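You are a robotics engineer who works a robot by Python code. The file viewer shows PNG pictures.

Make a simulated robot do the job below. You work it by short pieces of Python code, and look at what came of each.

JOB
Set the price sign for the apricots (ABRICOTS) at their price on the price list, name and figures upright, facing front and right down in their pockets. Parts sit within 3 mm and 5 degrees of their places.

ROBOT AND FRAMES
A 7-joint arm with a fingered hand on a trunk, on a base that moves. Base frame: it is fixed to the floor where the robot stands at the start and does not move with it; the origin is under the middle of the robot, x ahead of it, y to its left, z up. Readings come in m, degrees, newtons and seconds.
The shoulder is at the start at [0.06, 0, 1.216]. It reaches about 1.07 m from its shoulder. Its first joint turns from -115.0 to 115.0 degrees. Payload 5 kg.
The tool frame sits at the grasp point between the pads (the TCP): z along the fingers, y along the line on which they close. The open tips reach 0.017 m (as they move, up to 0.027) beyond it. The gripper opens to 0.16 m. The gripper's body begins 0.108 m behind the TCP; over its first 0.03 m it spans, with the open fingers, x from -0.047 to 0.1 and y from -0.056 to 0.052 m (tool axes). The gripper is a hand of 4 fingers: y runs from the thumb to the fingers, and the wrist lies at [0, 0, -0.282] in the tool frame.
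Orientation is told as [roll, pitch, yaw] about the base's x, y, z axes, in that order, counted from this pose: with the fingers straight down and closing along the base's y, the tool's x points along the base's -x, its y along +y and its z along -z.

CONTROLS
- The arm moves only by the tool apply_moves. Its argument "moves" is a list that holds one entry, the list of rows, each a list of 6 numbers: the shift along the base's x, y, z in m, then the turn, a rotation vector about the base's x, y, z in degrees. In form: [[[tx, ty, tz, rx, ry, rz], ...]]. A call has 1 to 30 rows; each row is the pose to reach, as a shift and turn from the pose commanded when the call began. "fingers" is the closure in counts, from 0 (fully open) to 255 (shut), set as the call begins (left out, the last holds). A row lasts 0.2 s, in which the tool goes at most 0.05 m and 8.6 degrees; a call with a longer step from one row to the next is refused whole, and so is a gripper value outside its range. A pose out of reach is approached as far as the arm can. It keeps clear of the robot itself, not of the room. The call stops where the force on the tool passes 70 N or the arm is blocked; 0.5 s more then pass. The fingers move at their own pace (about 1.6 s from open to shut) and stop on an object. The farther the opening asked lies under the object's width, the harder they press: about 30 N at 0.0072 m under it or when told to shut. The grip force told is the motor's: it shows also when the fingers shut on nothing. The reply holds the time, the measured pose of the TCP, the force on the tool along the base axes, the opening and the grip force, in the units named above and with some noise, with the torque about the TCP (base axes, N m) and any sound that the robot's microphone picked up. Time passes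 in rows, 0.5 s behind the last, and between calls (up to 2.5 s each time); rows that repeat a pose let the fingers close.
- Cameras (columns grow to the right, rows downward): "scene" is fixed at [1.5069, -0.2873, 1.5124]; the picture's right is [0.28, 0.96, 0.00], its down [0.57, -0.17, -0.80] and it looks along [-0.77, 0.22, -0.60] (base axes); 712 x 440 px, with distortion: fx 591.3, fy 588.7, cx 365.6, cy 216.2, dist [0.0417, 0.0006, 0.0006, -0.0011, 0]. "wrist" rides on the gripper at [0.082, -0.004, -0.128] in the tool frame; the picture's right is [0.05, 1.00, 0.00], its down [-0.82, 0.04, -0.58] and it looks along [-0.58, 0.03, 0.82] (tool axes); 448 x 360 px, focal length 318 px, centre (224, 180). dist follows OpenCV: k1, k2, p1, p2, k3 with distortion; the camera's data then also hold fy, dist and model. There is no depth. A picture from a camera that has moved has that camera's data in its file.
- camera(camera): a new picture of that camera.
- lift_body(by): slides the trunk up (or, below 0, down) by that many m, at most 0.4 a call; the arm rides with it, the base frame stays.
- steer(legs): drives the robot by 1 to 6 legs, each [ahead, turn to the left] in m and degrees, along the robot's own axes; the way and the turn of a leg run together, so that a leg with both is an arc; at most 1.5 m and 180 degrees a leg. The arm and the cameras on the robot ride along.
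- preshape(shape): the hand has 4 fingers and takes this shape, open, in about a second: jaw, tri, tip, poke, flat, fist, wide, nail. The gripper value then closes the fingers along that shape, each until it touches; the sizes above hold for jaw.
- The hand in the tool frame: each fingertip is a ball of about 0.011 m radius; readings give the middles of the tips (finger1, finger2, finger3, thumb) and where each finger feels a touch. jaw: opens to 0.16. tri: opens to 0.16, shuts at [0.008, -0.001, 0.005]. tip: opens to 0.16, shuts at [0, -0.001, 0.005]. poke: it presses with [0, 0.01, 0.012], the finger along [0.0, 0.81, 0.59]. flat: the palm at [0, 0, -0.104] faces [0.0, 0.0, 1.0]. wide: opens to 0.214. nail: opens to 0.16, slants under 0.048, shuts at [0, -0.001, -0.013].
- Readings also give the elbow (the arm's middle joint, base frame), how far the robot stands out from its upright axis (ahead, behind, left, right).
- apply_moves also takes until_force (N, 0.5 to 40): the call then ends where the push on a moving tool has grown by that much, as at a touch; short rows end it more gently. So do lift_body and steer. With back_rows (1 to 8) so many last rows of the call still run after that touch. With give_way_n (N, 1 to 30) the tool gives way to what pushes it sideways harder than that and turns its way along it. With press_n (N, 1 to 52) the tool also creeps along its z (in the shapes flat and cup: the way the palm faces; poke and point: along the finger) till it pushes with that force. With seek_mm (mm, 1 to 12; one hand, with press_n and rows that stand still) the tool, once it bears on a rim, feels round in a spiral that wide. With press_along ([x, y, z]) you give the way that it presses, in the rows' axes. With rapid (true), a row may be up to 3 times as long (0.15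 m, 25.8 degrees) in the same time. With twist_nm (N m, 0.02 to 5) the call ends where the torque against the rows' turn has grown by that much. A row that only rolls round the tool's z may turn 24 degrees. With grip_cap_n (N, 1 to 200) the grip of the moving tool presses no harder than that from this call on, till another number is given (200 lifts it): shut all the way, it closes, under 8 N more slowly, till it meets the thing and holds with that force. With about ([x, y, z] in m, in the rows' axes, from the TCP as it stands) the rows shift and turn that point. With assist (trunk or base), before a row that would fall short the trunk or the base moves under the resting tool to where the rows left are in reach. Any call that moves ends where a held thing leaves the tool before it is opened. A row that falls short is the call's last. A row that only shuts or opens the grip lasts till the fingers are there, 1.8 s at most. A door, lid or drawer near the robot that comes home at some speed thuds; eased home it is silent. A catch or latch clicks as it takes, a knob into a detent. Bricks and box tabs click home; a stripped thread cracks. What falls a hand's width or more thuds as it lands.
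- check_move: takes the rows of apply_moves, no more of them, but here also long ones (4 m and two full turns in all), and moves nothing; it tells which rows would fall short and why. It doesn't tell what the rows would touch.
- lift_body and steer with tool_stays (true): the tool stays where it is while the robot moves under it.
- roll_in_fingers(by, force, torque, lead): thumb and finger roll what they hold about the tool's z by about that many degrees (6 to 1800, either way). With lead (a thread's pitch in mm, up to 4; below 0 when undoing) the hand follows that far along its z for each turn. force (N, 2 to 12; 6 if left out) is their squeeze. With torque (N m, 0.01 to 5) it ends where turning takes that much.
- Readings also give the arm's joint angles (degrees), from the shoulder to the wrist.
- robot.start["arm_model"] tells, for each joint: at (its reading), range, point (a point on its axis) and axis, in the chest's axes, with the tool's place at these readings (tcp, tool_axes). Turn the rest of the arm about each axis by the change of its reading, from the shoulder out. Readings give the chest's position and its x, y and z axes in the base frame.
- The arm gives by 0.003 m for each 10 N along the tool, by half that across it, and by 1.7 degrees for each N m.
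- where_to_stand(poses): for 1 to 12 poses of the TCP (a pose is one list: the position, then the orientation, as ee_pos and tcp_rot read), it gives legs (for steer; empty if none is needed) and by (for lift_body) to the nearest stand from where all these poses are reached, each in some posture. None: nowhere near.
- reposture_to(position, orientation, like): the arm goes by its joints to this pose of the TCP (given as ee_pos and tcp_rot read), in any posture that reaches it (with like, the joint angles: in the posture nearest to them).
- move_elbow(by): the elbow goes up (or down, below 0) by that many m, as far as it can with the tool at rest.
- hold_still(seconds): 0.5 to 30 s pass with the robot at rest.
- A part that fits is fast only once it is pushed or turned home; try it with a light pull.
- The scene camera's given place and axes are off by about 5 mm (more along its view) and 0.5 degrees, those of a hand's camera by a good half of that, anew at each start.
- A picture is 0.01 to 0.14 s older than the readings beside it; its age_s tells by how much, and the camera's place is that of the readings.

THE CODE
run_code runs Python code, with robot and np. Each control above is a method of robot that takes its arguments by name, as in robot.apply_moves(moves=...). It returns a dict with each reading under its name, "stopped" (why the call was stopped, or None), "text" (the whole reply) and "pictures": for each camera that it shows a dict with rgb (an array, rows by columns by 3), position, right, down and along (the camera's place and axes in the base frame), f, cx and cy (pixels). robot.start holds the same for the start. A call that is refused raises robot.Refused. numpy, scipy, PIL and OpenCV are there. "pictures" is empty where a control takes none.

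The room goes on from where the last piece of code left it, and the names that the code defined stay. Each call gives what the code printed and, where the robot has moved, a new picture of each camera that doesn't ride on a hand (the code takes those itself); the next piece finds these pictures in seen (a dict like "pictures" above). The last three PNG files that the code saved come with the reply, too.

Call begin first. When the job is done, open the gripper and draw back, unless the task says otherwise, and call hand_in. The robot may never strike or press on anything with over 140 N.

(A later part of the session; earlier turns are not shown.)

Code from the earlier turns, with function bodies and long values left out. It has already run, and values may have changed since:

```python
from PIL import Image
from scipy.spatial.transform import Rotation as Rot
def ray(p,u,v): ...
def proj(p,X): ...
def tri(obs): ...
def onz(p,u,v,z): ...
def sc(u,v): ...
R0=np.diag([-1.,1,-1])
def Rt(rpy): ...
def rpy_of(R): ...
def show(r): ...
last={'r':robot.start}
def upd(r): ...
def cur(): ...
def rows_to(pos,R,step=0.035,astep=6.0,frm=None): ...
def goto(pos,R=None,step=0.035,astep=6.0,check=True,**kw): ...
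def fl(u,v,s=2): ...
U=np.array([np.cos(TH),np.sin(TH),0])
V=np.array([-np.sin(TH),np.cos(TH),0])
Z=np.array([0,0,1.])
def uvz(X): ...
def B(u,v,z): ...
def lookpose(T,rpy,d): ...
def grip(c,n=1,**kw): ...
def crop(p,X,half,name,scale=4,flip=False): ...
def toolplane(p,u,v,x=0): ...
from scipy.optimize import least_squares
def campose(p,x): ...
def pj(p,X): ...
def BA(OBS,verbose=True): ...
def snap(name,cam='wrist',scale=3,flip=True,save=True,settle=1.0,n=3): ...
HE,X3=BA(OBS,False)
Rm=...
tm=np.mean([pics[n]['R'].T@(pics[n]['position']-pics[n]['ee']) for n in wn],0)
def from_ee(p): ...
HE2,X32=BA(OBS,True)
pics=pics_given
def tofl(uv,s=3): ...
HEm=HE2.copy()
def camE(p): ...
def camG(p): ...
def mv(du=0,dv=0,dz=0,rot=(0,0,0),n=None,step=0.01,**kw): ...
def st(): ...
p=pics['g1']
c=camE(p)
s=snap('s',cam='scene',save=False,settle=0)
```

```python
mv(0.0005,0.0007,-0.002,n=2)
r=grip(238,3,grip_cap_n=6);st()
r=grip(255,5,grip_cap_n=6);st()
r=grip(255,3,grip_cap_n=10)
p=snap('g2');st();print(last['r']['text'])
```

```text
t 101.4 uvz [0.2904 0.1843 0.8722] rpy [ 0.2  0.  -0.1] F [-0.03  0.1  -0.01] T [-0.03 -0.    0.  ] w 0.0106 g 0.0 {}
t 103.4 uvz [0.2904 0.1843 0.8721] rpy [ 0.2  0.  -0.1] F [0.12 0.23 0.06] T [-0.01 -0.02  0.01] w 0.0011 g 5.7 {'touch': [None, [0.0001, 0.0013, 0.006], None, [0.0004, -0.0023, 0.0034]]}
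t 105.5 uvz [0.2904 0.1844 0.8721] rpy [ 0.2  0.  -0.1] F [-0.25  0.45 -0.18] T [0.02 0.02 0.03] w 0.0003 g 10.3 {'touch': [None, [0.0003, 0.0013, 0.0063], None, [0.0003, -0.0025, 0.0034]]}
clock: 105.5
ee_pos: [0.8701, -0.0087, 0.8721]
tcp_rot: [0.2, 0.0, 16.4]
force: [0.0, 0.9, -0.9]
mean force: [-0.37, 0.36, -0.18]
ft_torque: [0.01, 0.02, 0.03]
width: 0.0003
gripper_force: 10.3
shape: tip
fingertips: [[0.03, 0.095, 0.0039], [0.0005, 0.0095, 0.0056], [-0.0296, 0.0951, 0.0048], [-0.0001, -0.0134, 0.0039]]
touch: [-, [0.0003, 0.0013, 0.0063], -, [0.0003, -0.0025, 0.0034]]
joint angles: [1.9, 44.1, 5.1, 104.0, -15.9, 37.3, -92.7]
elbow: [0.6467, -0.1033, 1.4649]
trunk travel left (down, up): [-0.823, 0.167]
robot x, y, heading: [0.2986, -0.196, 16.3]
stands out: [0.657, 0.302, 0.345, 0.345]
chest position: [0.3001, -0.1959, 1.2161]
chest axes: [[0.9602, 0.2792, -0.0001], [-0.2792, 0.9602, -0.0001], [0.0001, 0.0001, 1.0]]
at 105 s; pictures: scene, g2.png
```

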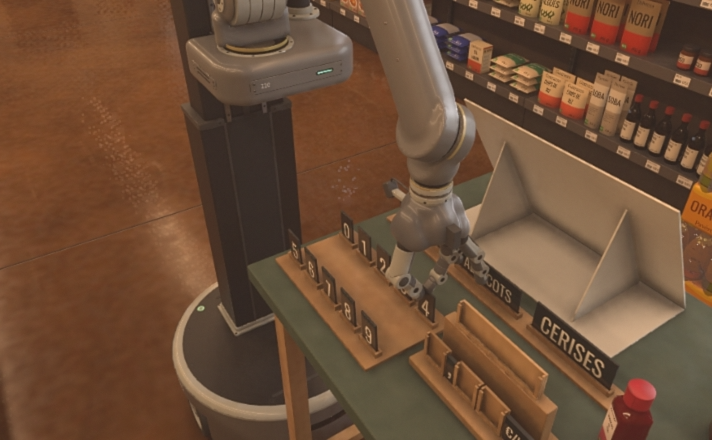

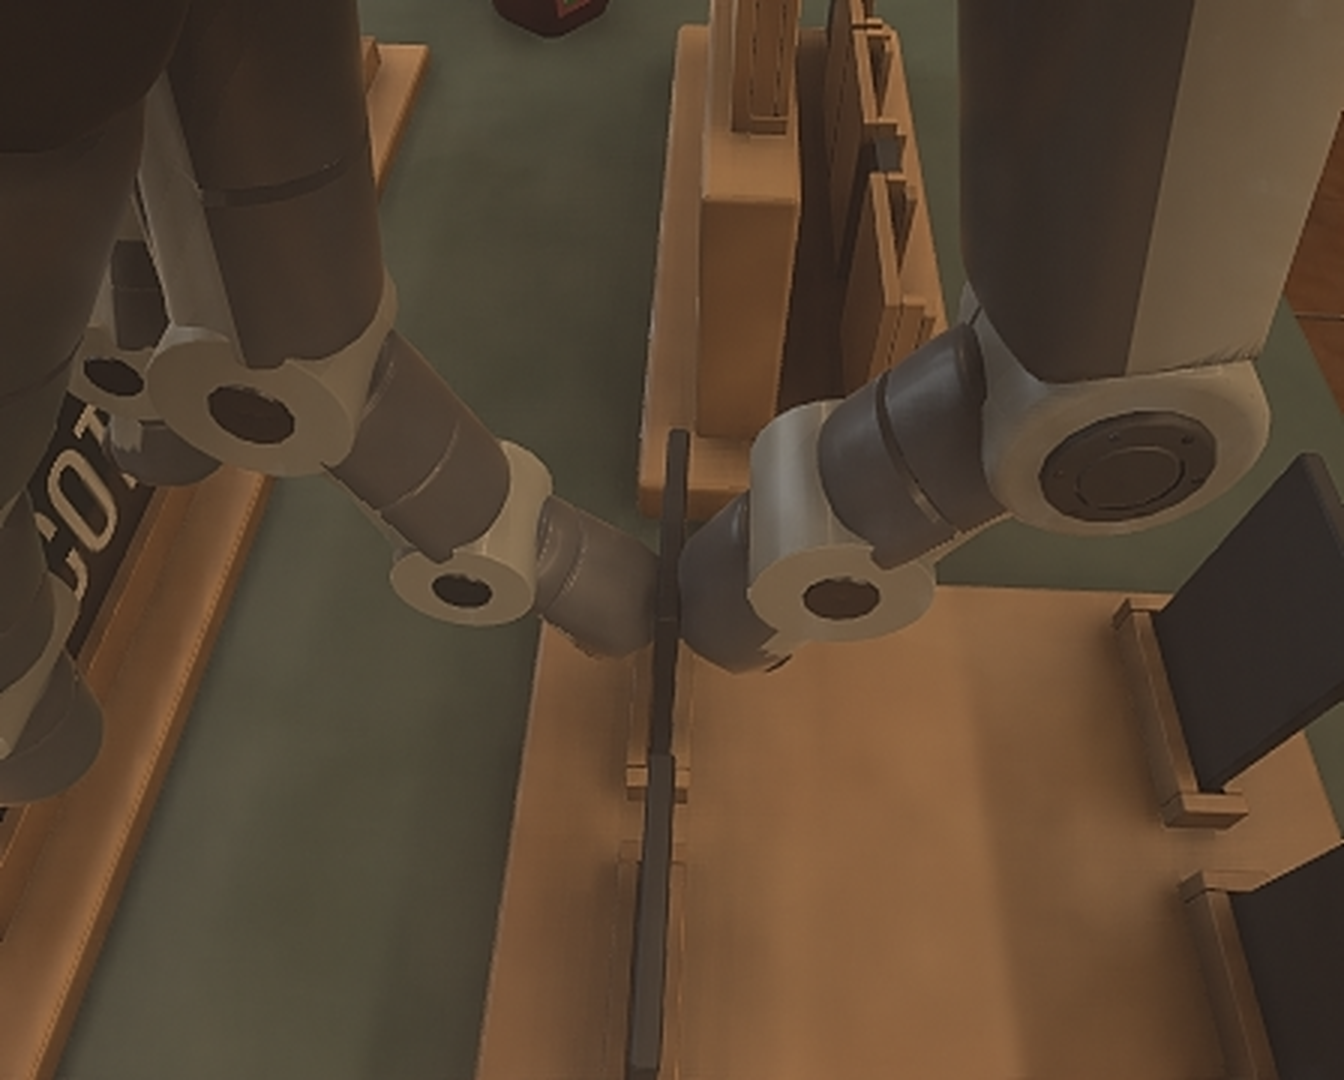

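```python
mv(0,0,0.015,step=0.003);st()
mv(0,0,0.075,step=0.012)
p=snap('g3');st()
s=snap('s',cam='scene',save=False,settle=0);crop(s,p['ee']-[0,0,0.03],50,'sc',9);
```

```text
t 106.7 uvz [0.2894 0.1841 0.8855] rpy [ 0.2 -0.1 -0.1] F [ 0.41 -0.02  0.3 ] T [-0.01  0.   -0.01] w 0.0004 g 9.8 {'touch': [None, [-0.0001, 0.0013, 0.0059], None, [-0.0006, -0.0029, 0.0036]]}
t 109.5 uvz [0.2923 0.1868 0.9603] rpy [ 0.1  0.1 -0.1] F [-0.06 -0.   -0.07] T [-0.01 -0.01 -0.01] w 0.0004 g 10.1 {'touch': [None, [0.0004, 0.0005, 0.0065], None, [-0.0007, -0.0032, 0.0039]]}
at 110 s; pictures: scene, g3.png, sc.png
```

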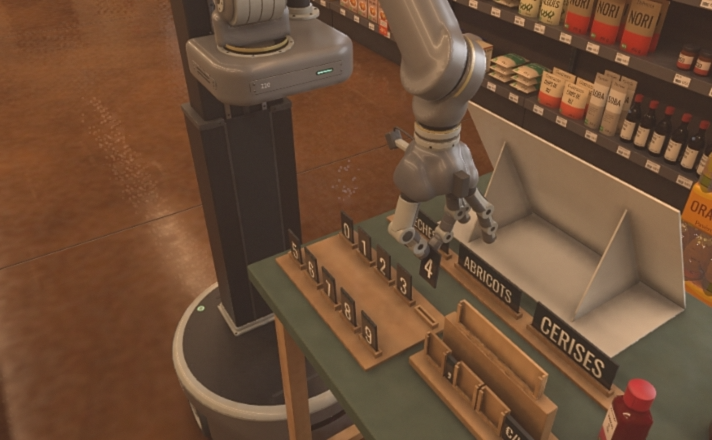

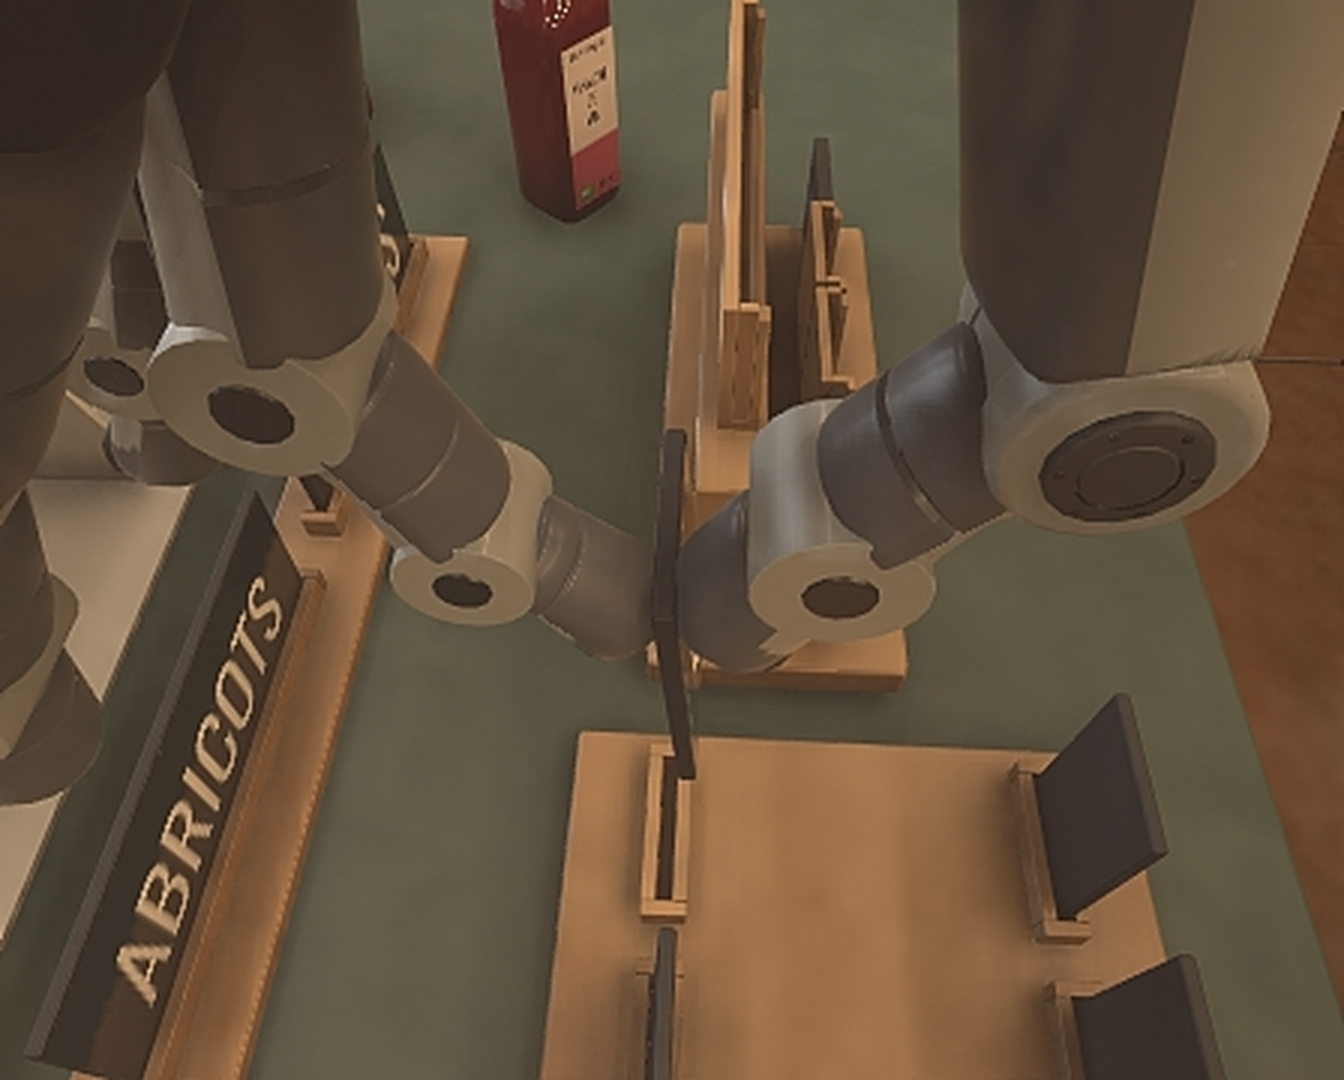

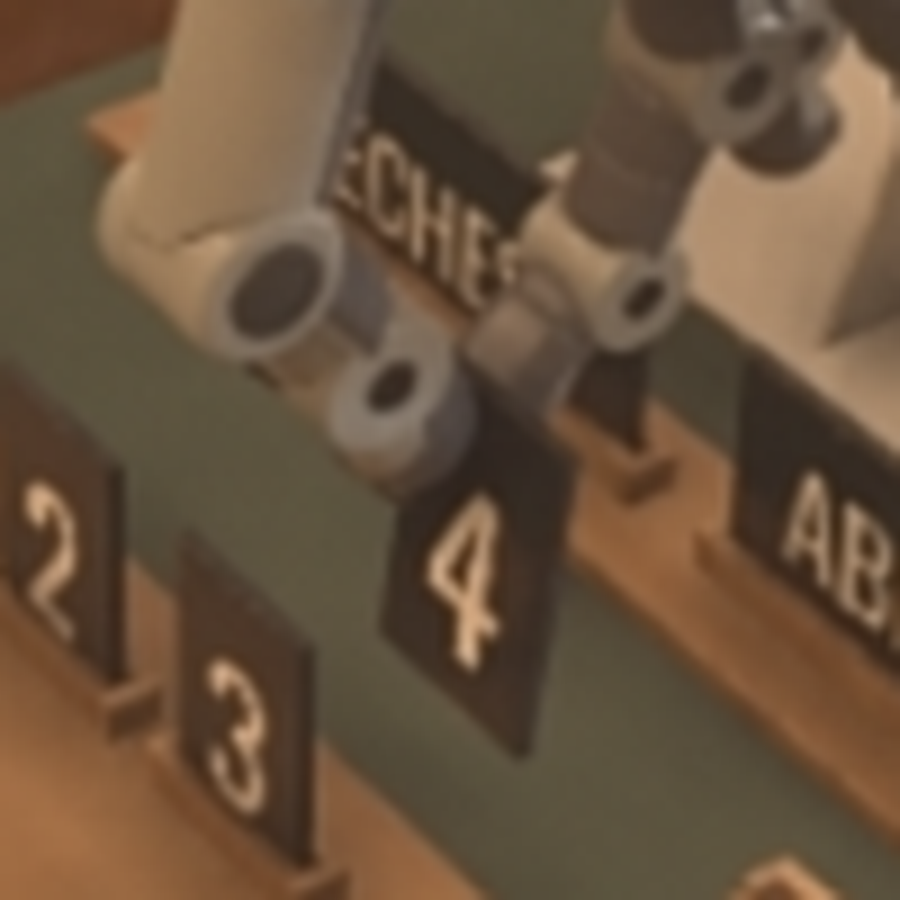

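```python
def toolray(uv,s=3):
    q={'position':np.zeros(3),'right':Rm[:,0],'down':Rm[:,1],'along':Rm[:,2],'f':317.5,'cx':224.,'cy':180.}
    q['position']=tm.copy();q=campose(q,HEm)
    return ray(q,*fl(*uv,s))
CT=campose({'position':tm.copy(),'right':Rm[:,0],'down':Rm[:,1],'along':Rm[:,2],'f':317.5,'cx':224.,'cy':180.},HEm)
TW,THt,TT=0.0385,0.070,0.003
def fit_tile(tf,tn,bn,W=TW,H=THt,ztop=None):
    def pts(x):
        R=Rot.from_rotvec(x[3:]).as_matrix()
        return x[:3]+np.array([[-W/2,0,0],[W/2,0,0],[W/2,0,H],[-W/2,0,H]])@R.T
    def res(x):
        P=pts(x)
        e=(pj(CT,P[:3])-np.array([fl(*a,3) for a in(tf,tn,bn)])).ravel()/0.3
        return np.r_[e,(x[2]-ztop)/0.001,x[4]/0.02]
    s=least_squares(res,[0,0,ztop,0,0,0],x_scale=1e-3)
    print('tile top centre',s.x[:3],'rot',np.degrees(s.x[3:]),'res',s.fun.round(1))
    return s.x,pts(s.x)
for H in(0.066,0.070,0.074):
    x,P=fit_tile((676,430),(663,619),(686,777),H=H,ztop=-0.0015)
c=camE(pics['g3'])
print('holder',[uvz(tri([(camE(pics['g3']),*fl(*a,3)),(camE(pics['c1']),*fl(*b,3))])[0]) for a,b in [((686,921),(804,583)),((686,903),(801,568))]])
a,_=crop(pics['d0'],B(0.39,0.14,0.865),(20,40),None,12,True)
b,_=crop(pics['b0'],B(0.39,0.14,0.865),(20,40),None,12,True)
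c,_=crop(pics['d1'],B(0.46,0.14,0.865),(20,40),None,12,True)
Image.fromarray(np.hstack([a,b,c])).save('m.png')
a,_=crop(pics['b1'],B(0.39,0.14,0.855),(35,50),None,10,True)
b,_=crop(pics['b2'],B(0.39,0.14,0.855),(45,50),None,10,True)
Image.fromarray(np.hstack([a,b])).save('m2.png')
```

```text
tile top centre [-0.012   0.     -0.0029] rot [ 3.7008 -0.4227  0.1392] res [ 0.  -0.8 -0.   0.4 -0.   0.3 -1.4 -0.4]
tile top centre [-0.0128  0.0001 -0.0018] rot [ 3.5095 -1.406   0.1984] res [ 0.  -0.3 -0.   0.3  0.  -0.1 -0.3 -1.2]
tile top centre [-0.0135  0.0001 -0.0008] rot [ 3.3334 -2.3123  0.2507] res [ 0.   0.2 -0.   0.1  0.  -0.3  0.7 -2. ]
holder [array([0.2778, 0.1816, 0.8072]), array([0.2814, 0.1817, 0.8126])]
at 110 s; pictures: m.png, m2.png
```

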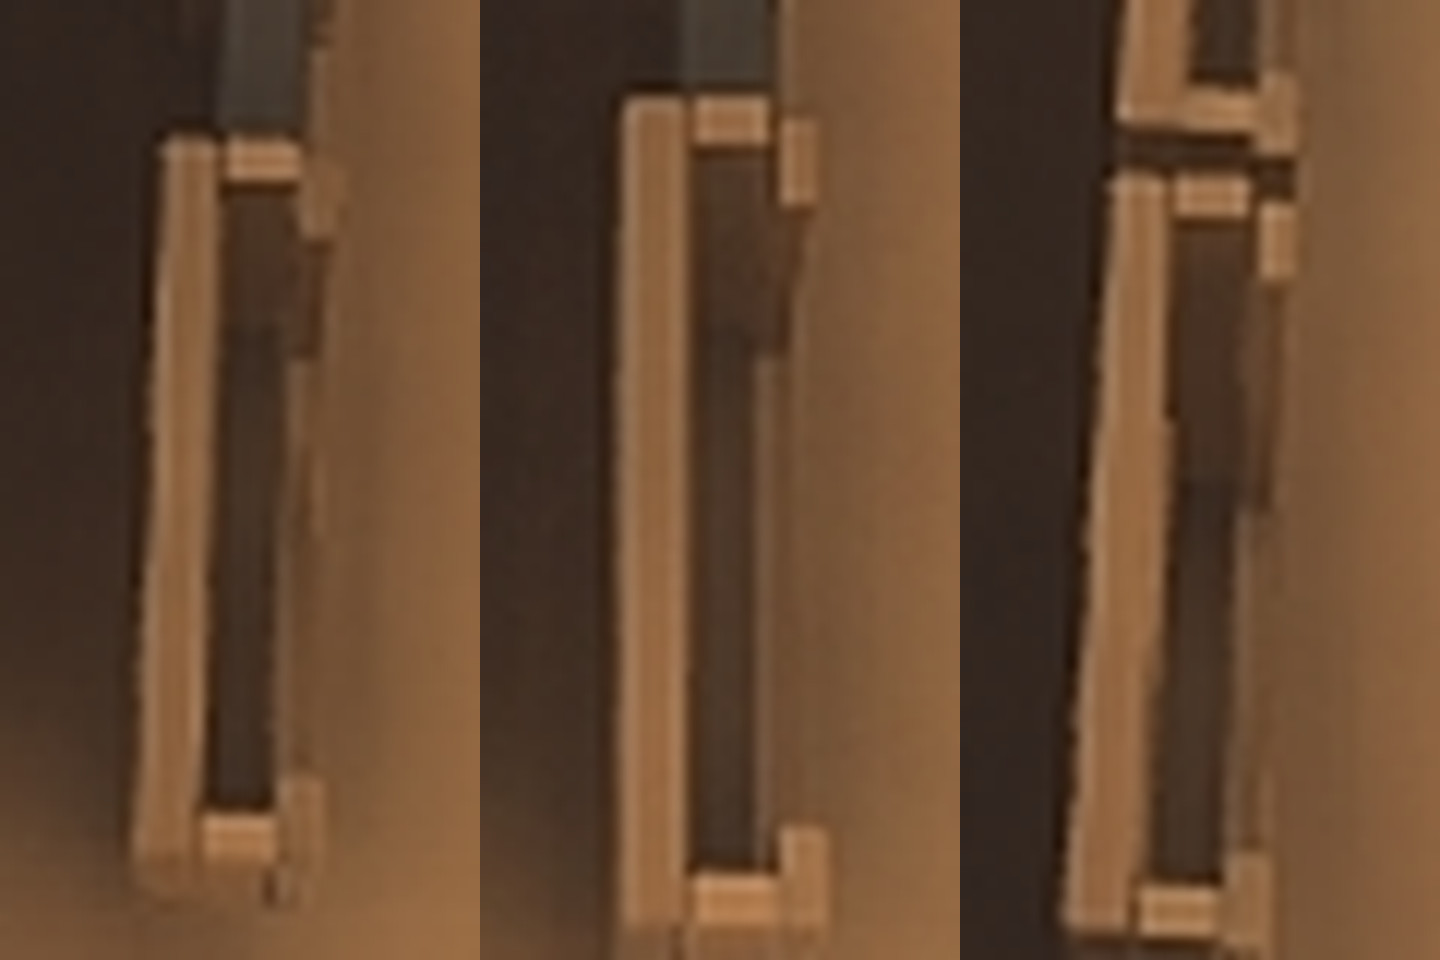

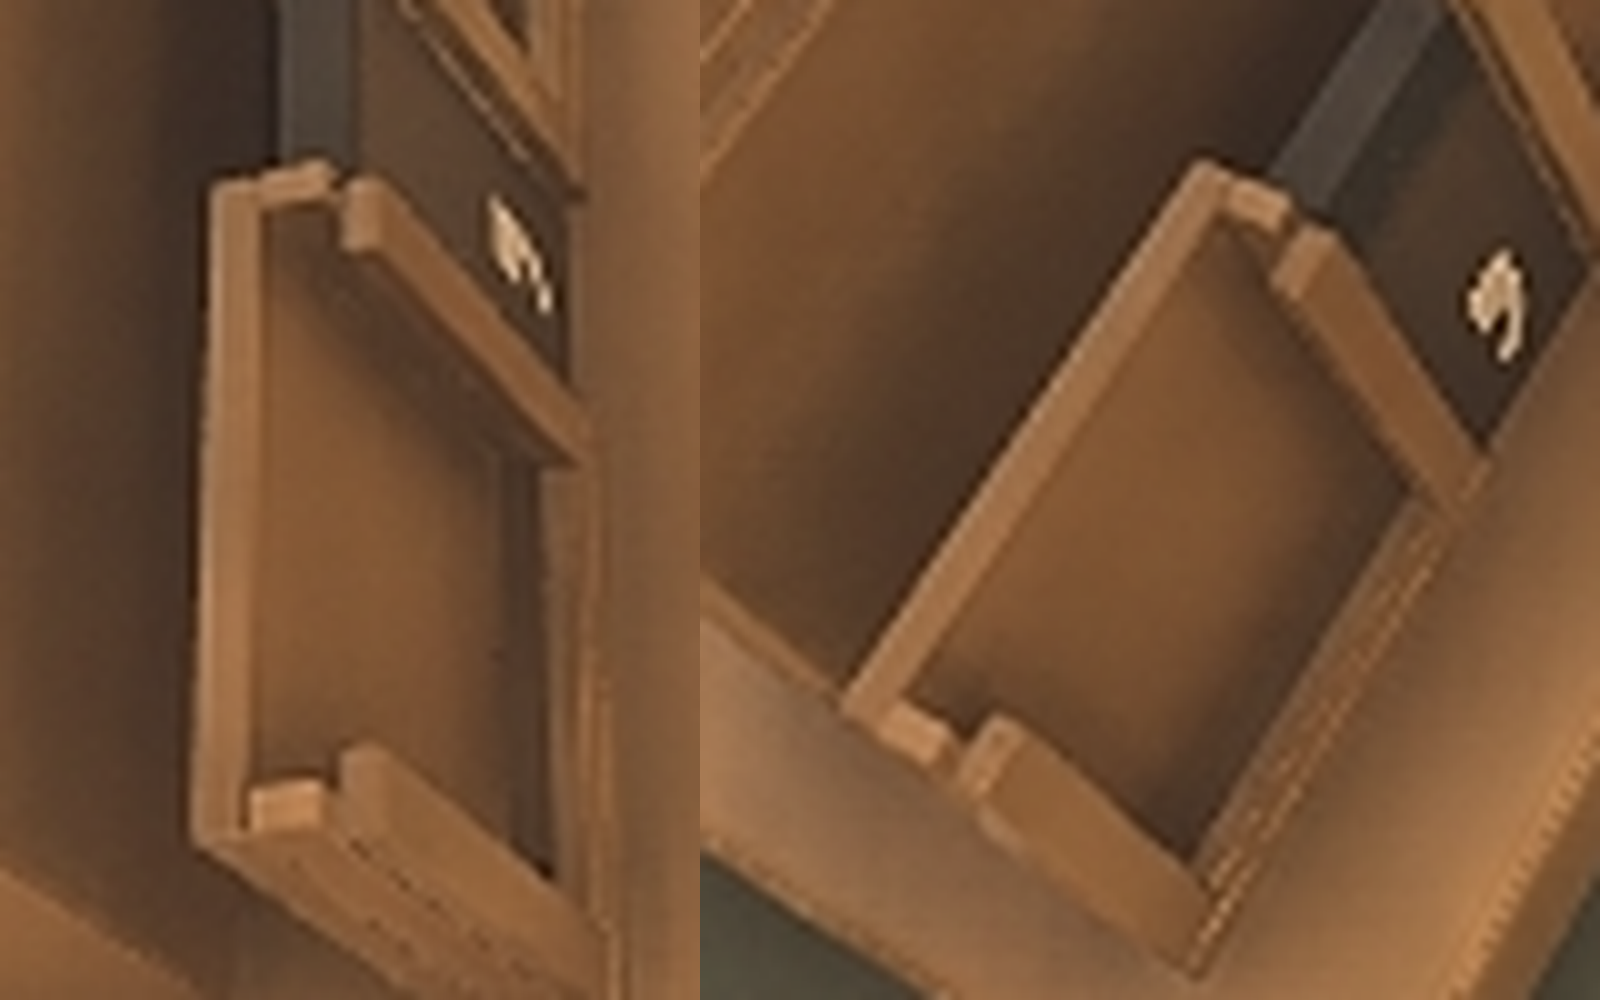

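```python
THt=0.0665
x,P=fit_tile((676,430),(663,619),(686,777),H=THt,ztop=-0.0018)
bt=(P[2]+P[3])/2;print(bt)
def Ruvz(roll,pitch=0,yaw=0):
    return np.stack([U,V,Z],1)@Rot.from_euler('xyz',[roll,pitch,yaw],degrees=True).as_matrix()@R0
R=Ruvz(4.3)
tgt=B(0.3901,0.1378,0.880)-R@bt;print(uvz(tgt))
r=goto(B(0.30,0.135,0.96),R,step=0.015,astep=2)
r=goto(np.r_[tgt[:2],0.96],R,step=0.015)
r=goto(tgt,R,step=0.004,until_force=2)
p=snap('h0');st()
def zoom(p,uv,name,half=(30,45),scale=12):
    u,v=fl(*uv,3);u=int(round(u));v=int(round(v));hx,hy=half
    im=Image.fromarray(p['rgb']).crop((u-hx,v-hy,u+hx,v+hy)).resize((2*hx*scale,2*hy*scale),Image.BICUBIC).rotate(180)
    a=np.asarray(im).astype(float);a=255*(a/255)**0.7
    Image.fromarray(a.astype(np.uint8)).save(name+'.png')
    # returns converter zoom px -> flipped 3x px
    return lambda X,Y:tuple(float(t) for t in tofl(np.array([u+hx-1-((X+.5)/scale-.5),v+hy-1-((Y+.5)/scale-.5)])))
zz=zoom(p,(686,760),'z')
```

```text
tile top centre [-0.0121  0.     -0.0029] rot [ 3.673  -0.5636  0.1455] res [ 0.  -0.6 -0.   0.3 -0.   0.2 -1.1 -0.5]
[-0.0127 -0.0042  0.0635]
[0.3774 0.1373 0.9436]
t 114.9 uvz [0.3782 0.1355 0.9444] rpy [ 4.3 -0.1 -0.1] F [ 0.19  0.14 -0.22] T [0.02 0.   0.02] w 0.0003 g 10.0 {'touch': [None, [-0.0003, 0.0002, 0.006], None, [-0.0003, -0.0026, 0.0046]]}
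at 115 s; pictures: scene, h0.png, z.png
```

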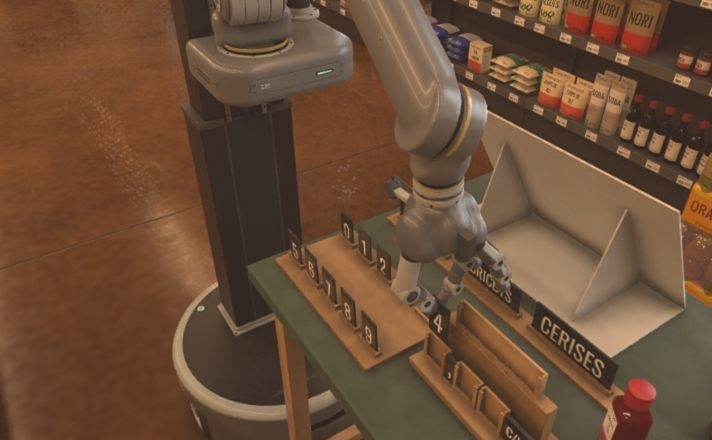

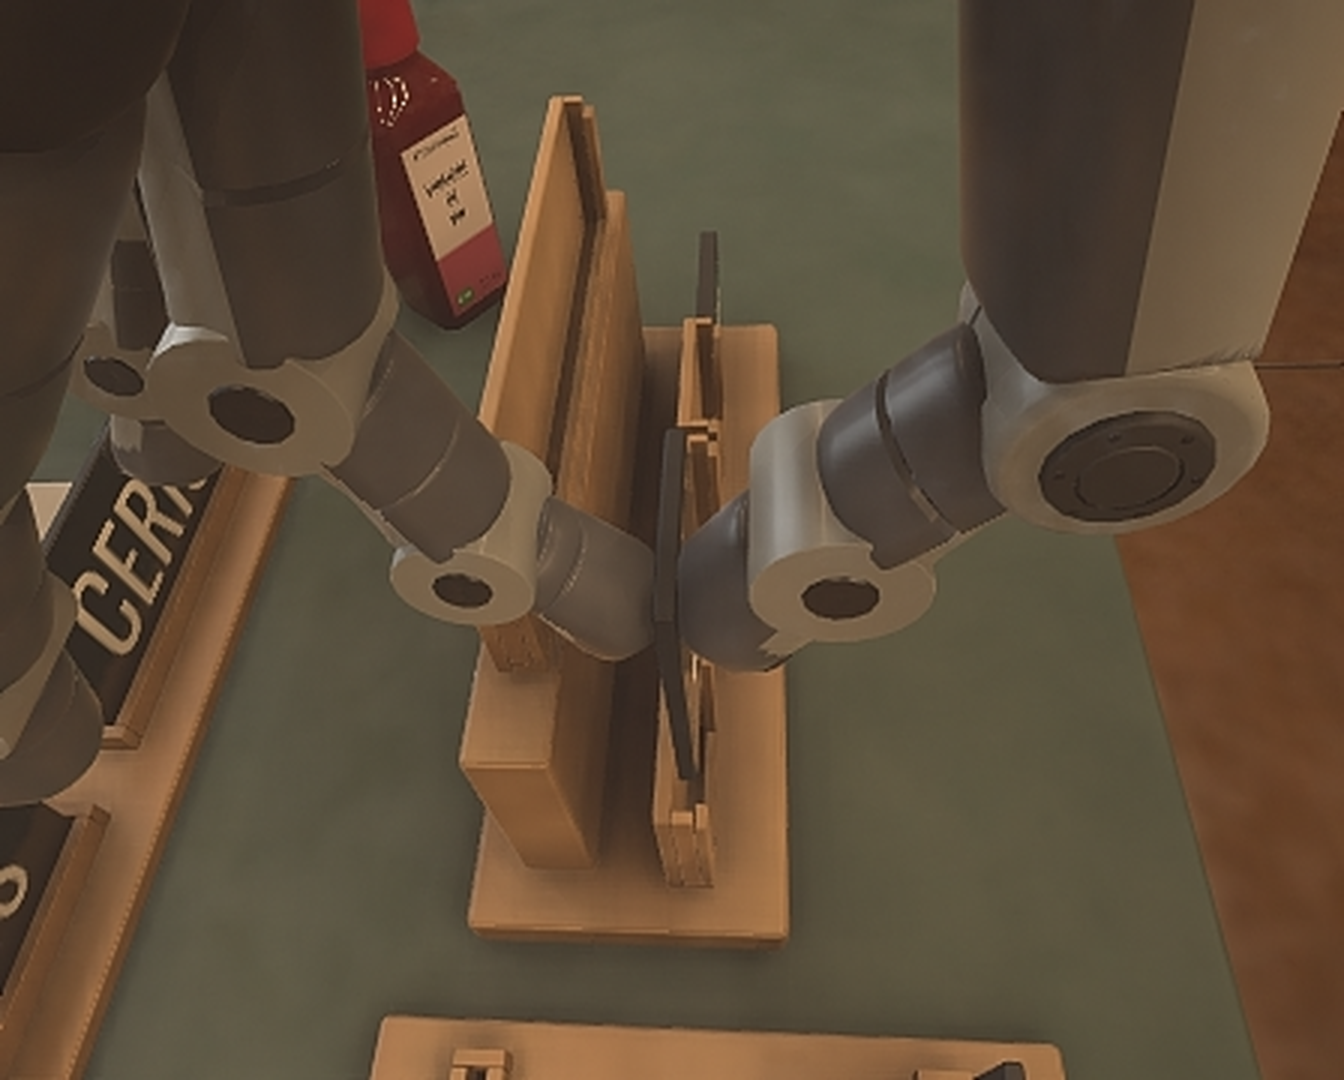

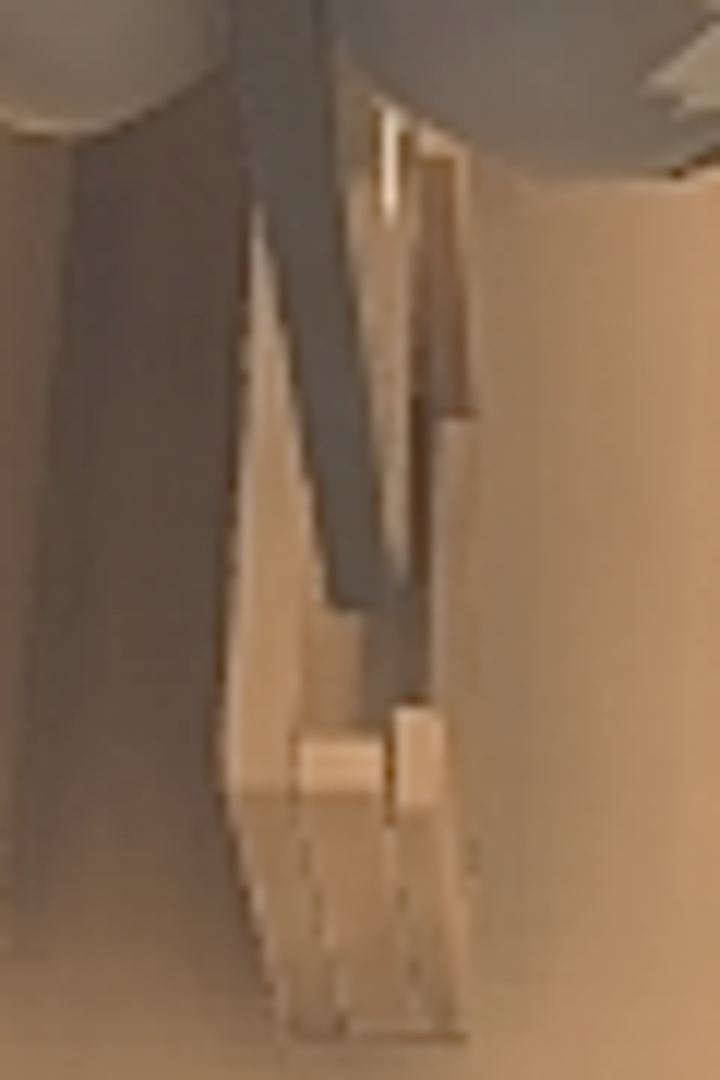

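```python
def rel(p,bn_px,wall_px,zt,ztop=0.8655):
    c=camE(p)
    # tile foot corner: on ray at tool depth zt
    o,d=toolray(bn_px);bn=o+d*(zt-o[2])/d[2]
    Xb=uvz(p['ee']+p['R']@bn)
    Xw=uvz(onz(c,*fl(*wall_px,3),ztop))
    print('foot corner',Xb,'wall inner edge centre',Xw,'diff mm',((Xb-Xw)*1000).round(1))
    return Xb,Xw
print(zz(365,608),zz(342,738))
rel(p,zz(365,608),zz(344,738),P[2][2])
c=camE(p)
for n,uv in [('back outer',zz(228,792)),('back face',zz(298,740)),('lip',zz(393,740)),('p3f',(684,320)),('p3 wall',(705,320))]: print(n,uvz(onz(c,*fl(*uv,3),0.8655)))
print('tile edge dirs',(np.stack([U,V,Z])@p['R']@(P[3]-P[2])),(np.stack([U,V,Z])@p['R']@(P[2]-P[1])))
```

```text
(687.875, 778.6250000000001) (682.125, 811.1249999999999)
foot corner [0.3714 0.1357 0.8805] wall inner edge centre [0.3697 0.1377 0.8655] diff mm [ 1.7 -2.  15. ]
back outer [0.3665 0.144  0.8655]
back face [0.3695 0.1403 0.8655]
lip [0.3696 0.135  0.8655]
p3f [0.5311 0.1444 0.8655]
p3 wall [0.5309 0.1377 0.8655]
tile edge dirs [ 0.0385 -0.0002  0.0004] [ 0.0008  0.0007 -0.0665]
at 115 s; pictures: none, as the robot has not moved
```

```python
mv(-0.0006,0.002,-0.004,n=3);mv(0,0,-0.007,step=0.001,until_force=1.5)
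p=snap('h1',save=False);st();zz=zoom(p,(686,760),'z')
s=snap('s',cam='scene',save=False,settle=0);crop(s,p['ee']-[0,0,0.04],45,'sc',10);
```

```text
t 118.6 uvz [0.3773 0.1366 0.9329] rpy [ 4.3 -0.1 -0.1] F [ 0.16  0.08 -0.17] T [ 0.02  0.01 -0.01] w 0.0003 g 10.2 {'touch': [None, [0.0003, 0.0015, 0.0055], None, [-0.0001, -0.0027, 0.0043]]}
at 119 s; pictures: scene, z.png, sc.png
```

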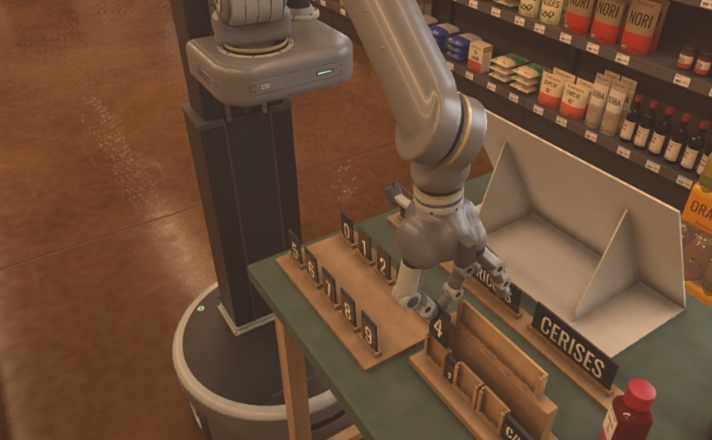

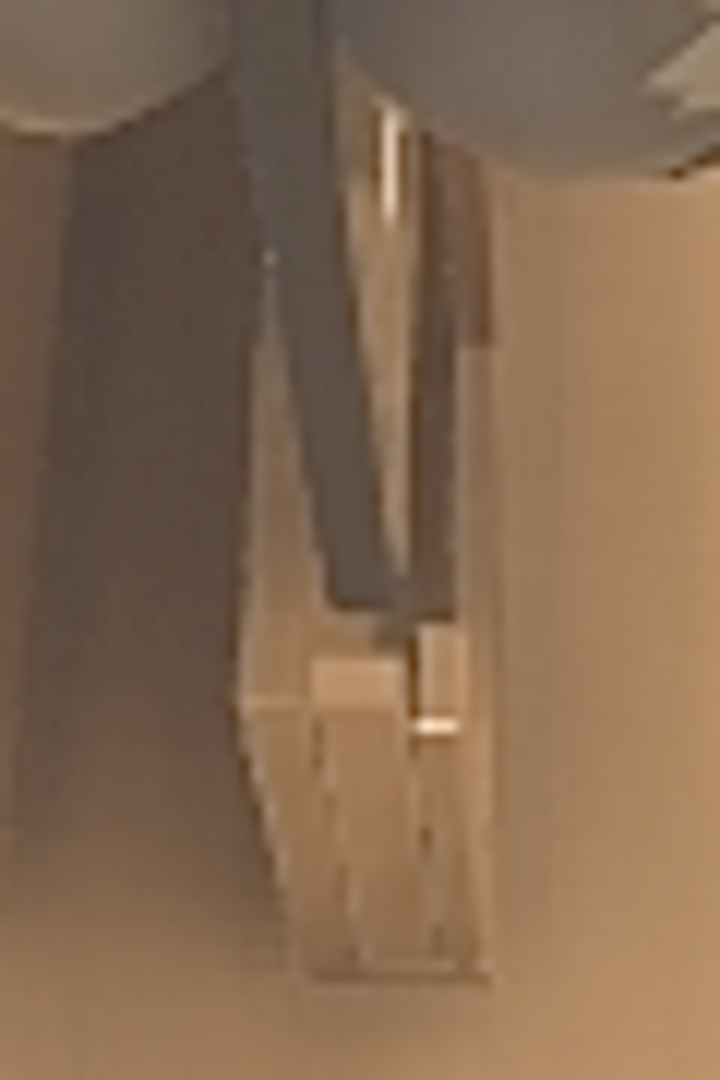

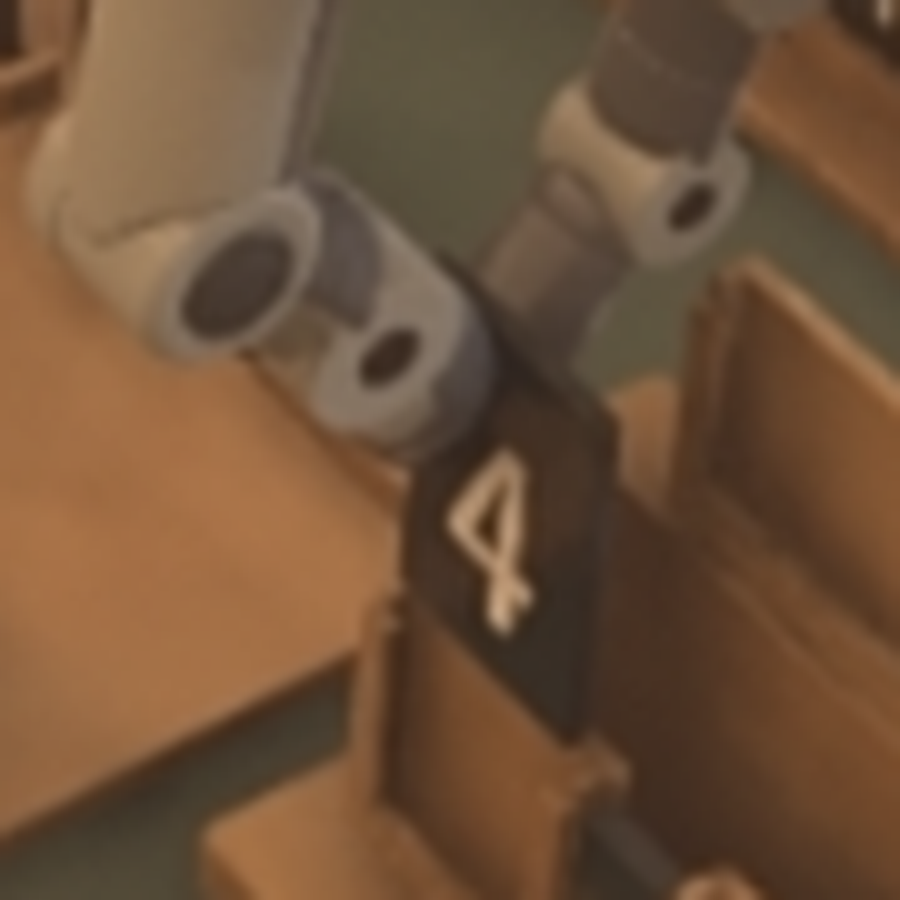

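```python
Xb,Xw=rel(p,zz(365,608),zz(360,657),P[2][2])
d=Xb-Xw
mv(-(d[0]-0.0011),-d[1]*0.8,0,n=2)
mv(0,0,-0.006,step=0.0006,until_force=1.5)
p=snap('h2',save=False);st();zz=zoom(p,(686,760),'z')
s=snap('s',cam='scene',save=False,settle=0);crop(s,p['ee']-[0,0,0.04],45,'sc',10);
```

```text
foot corner [0.3705 0.1367 0.869 ] wall inner edge centre [0.3692 0.1372 0.8655] diff mm [ 1.3 -0.4  3.5]
t 122.6 uvz [0.3762 0.1369 0.926 ] rpy [ 4.3 -0.1 -0.1] F [-0.14  0.02  0.03] T [0.02 0.   0.  ] w 0.0003 g 10.4 {'touch': [None, [0.0002, 0.0004, 0.0057], None, [-0.0002, -0.0031, 0.0044]]}
at 123 s; pictures: scene, z.png, sc.png
```

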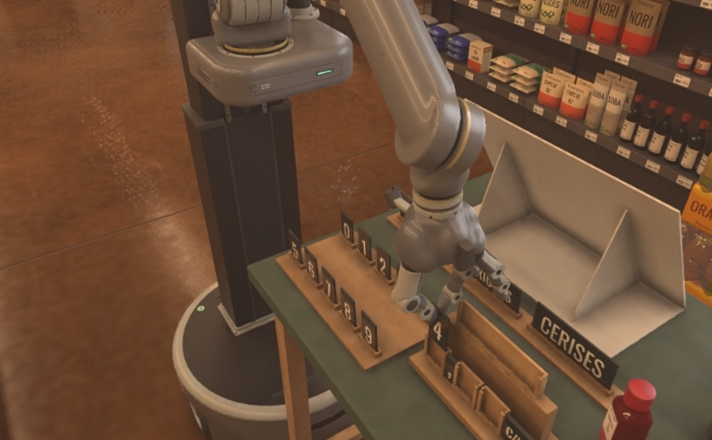

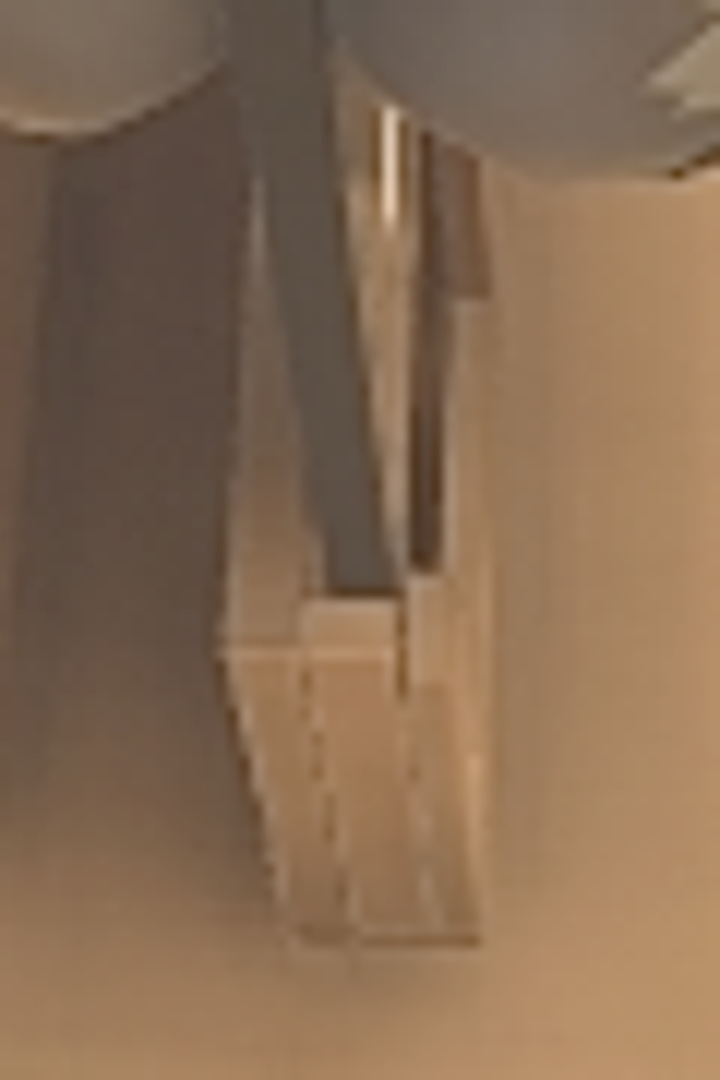

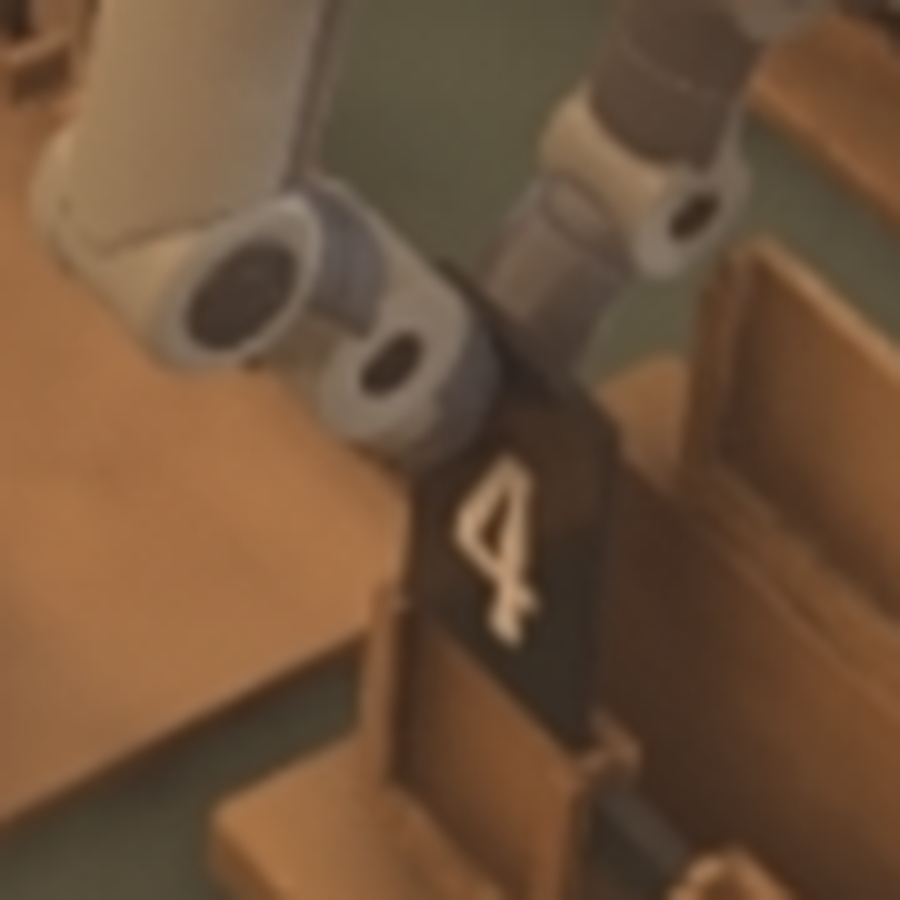

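```python
mv(0.0004,0.0006,-0.008,step=0.0007,until_force=1.5);st()
if not last['r']['stopped']:
    mv(0,0,-0.014,step=0.0007,until_force=1.5);st()
p=snap('h3');st();zz=zoom(p,(686,700),'z')
s=snap('s',cam='scene',save=False,settle=0);crop(s,p['ee']-[0,0,0.03],45,'sc',10);
```

```text
t 125.4 uvz [0.3776 0.1366 0.9213] rpy [ 4.3 -0.1 -0.1] F [ 0.02  1.14 -0.2 ] T [ 0.01 -0.   -0.01] w 0.0003 g 9.9 {'touch': [None, [0.0005, 0.0011, 0.0059], None, [0.0005, -0.0033, 0.0042]]}
t 129.7 uvz [0.3781 0.1375 0.9052] rpy [ 4.2  0.  -0. ] F [-0.5   0.77 -0.3 ] T [ 0.   -0.02  0.02] w 0.0003 g 10.1 {'touch': [None, [0.0004, 0.0004, 0.0061], None, [0.0005, -0.0027, 0.0039]]}
t 130.7 uvz [0.3781 0.1375 0.9054] rpy [ 4.2  0.  -0. ] F [-0.36  0.08 -0.29] T [-0.02  0.01  0.06] w 0.0003 g 10.2 {'touch': [None, [-0.0004, 0.0014, 0.006], None, [-0.0004, -0.0032, 0.0034]]}
at 131 s; pictures: scene, h3.png, z.png, sc.png
```

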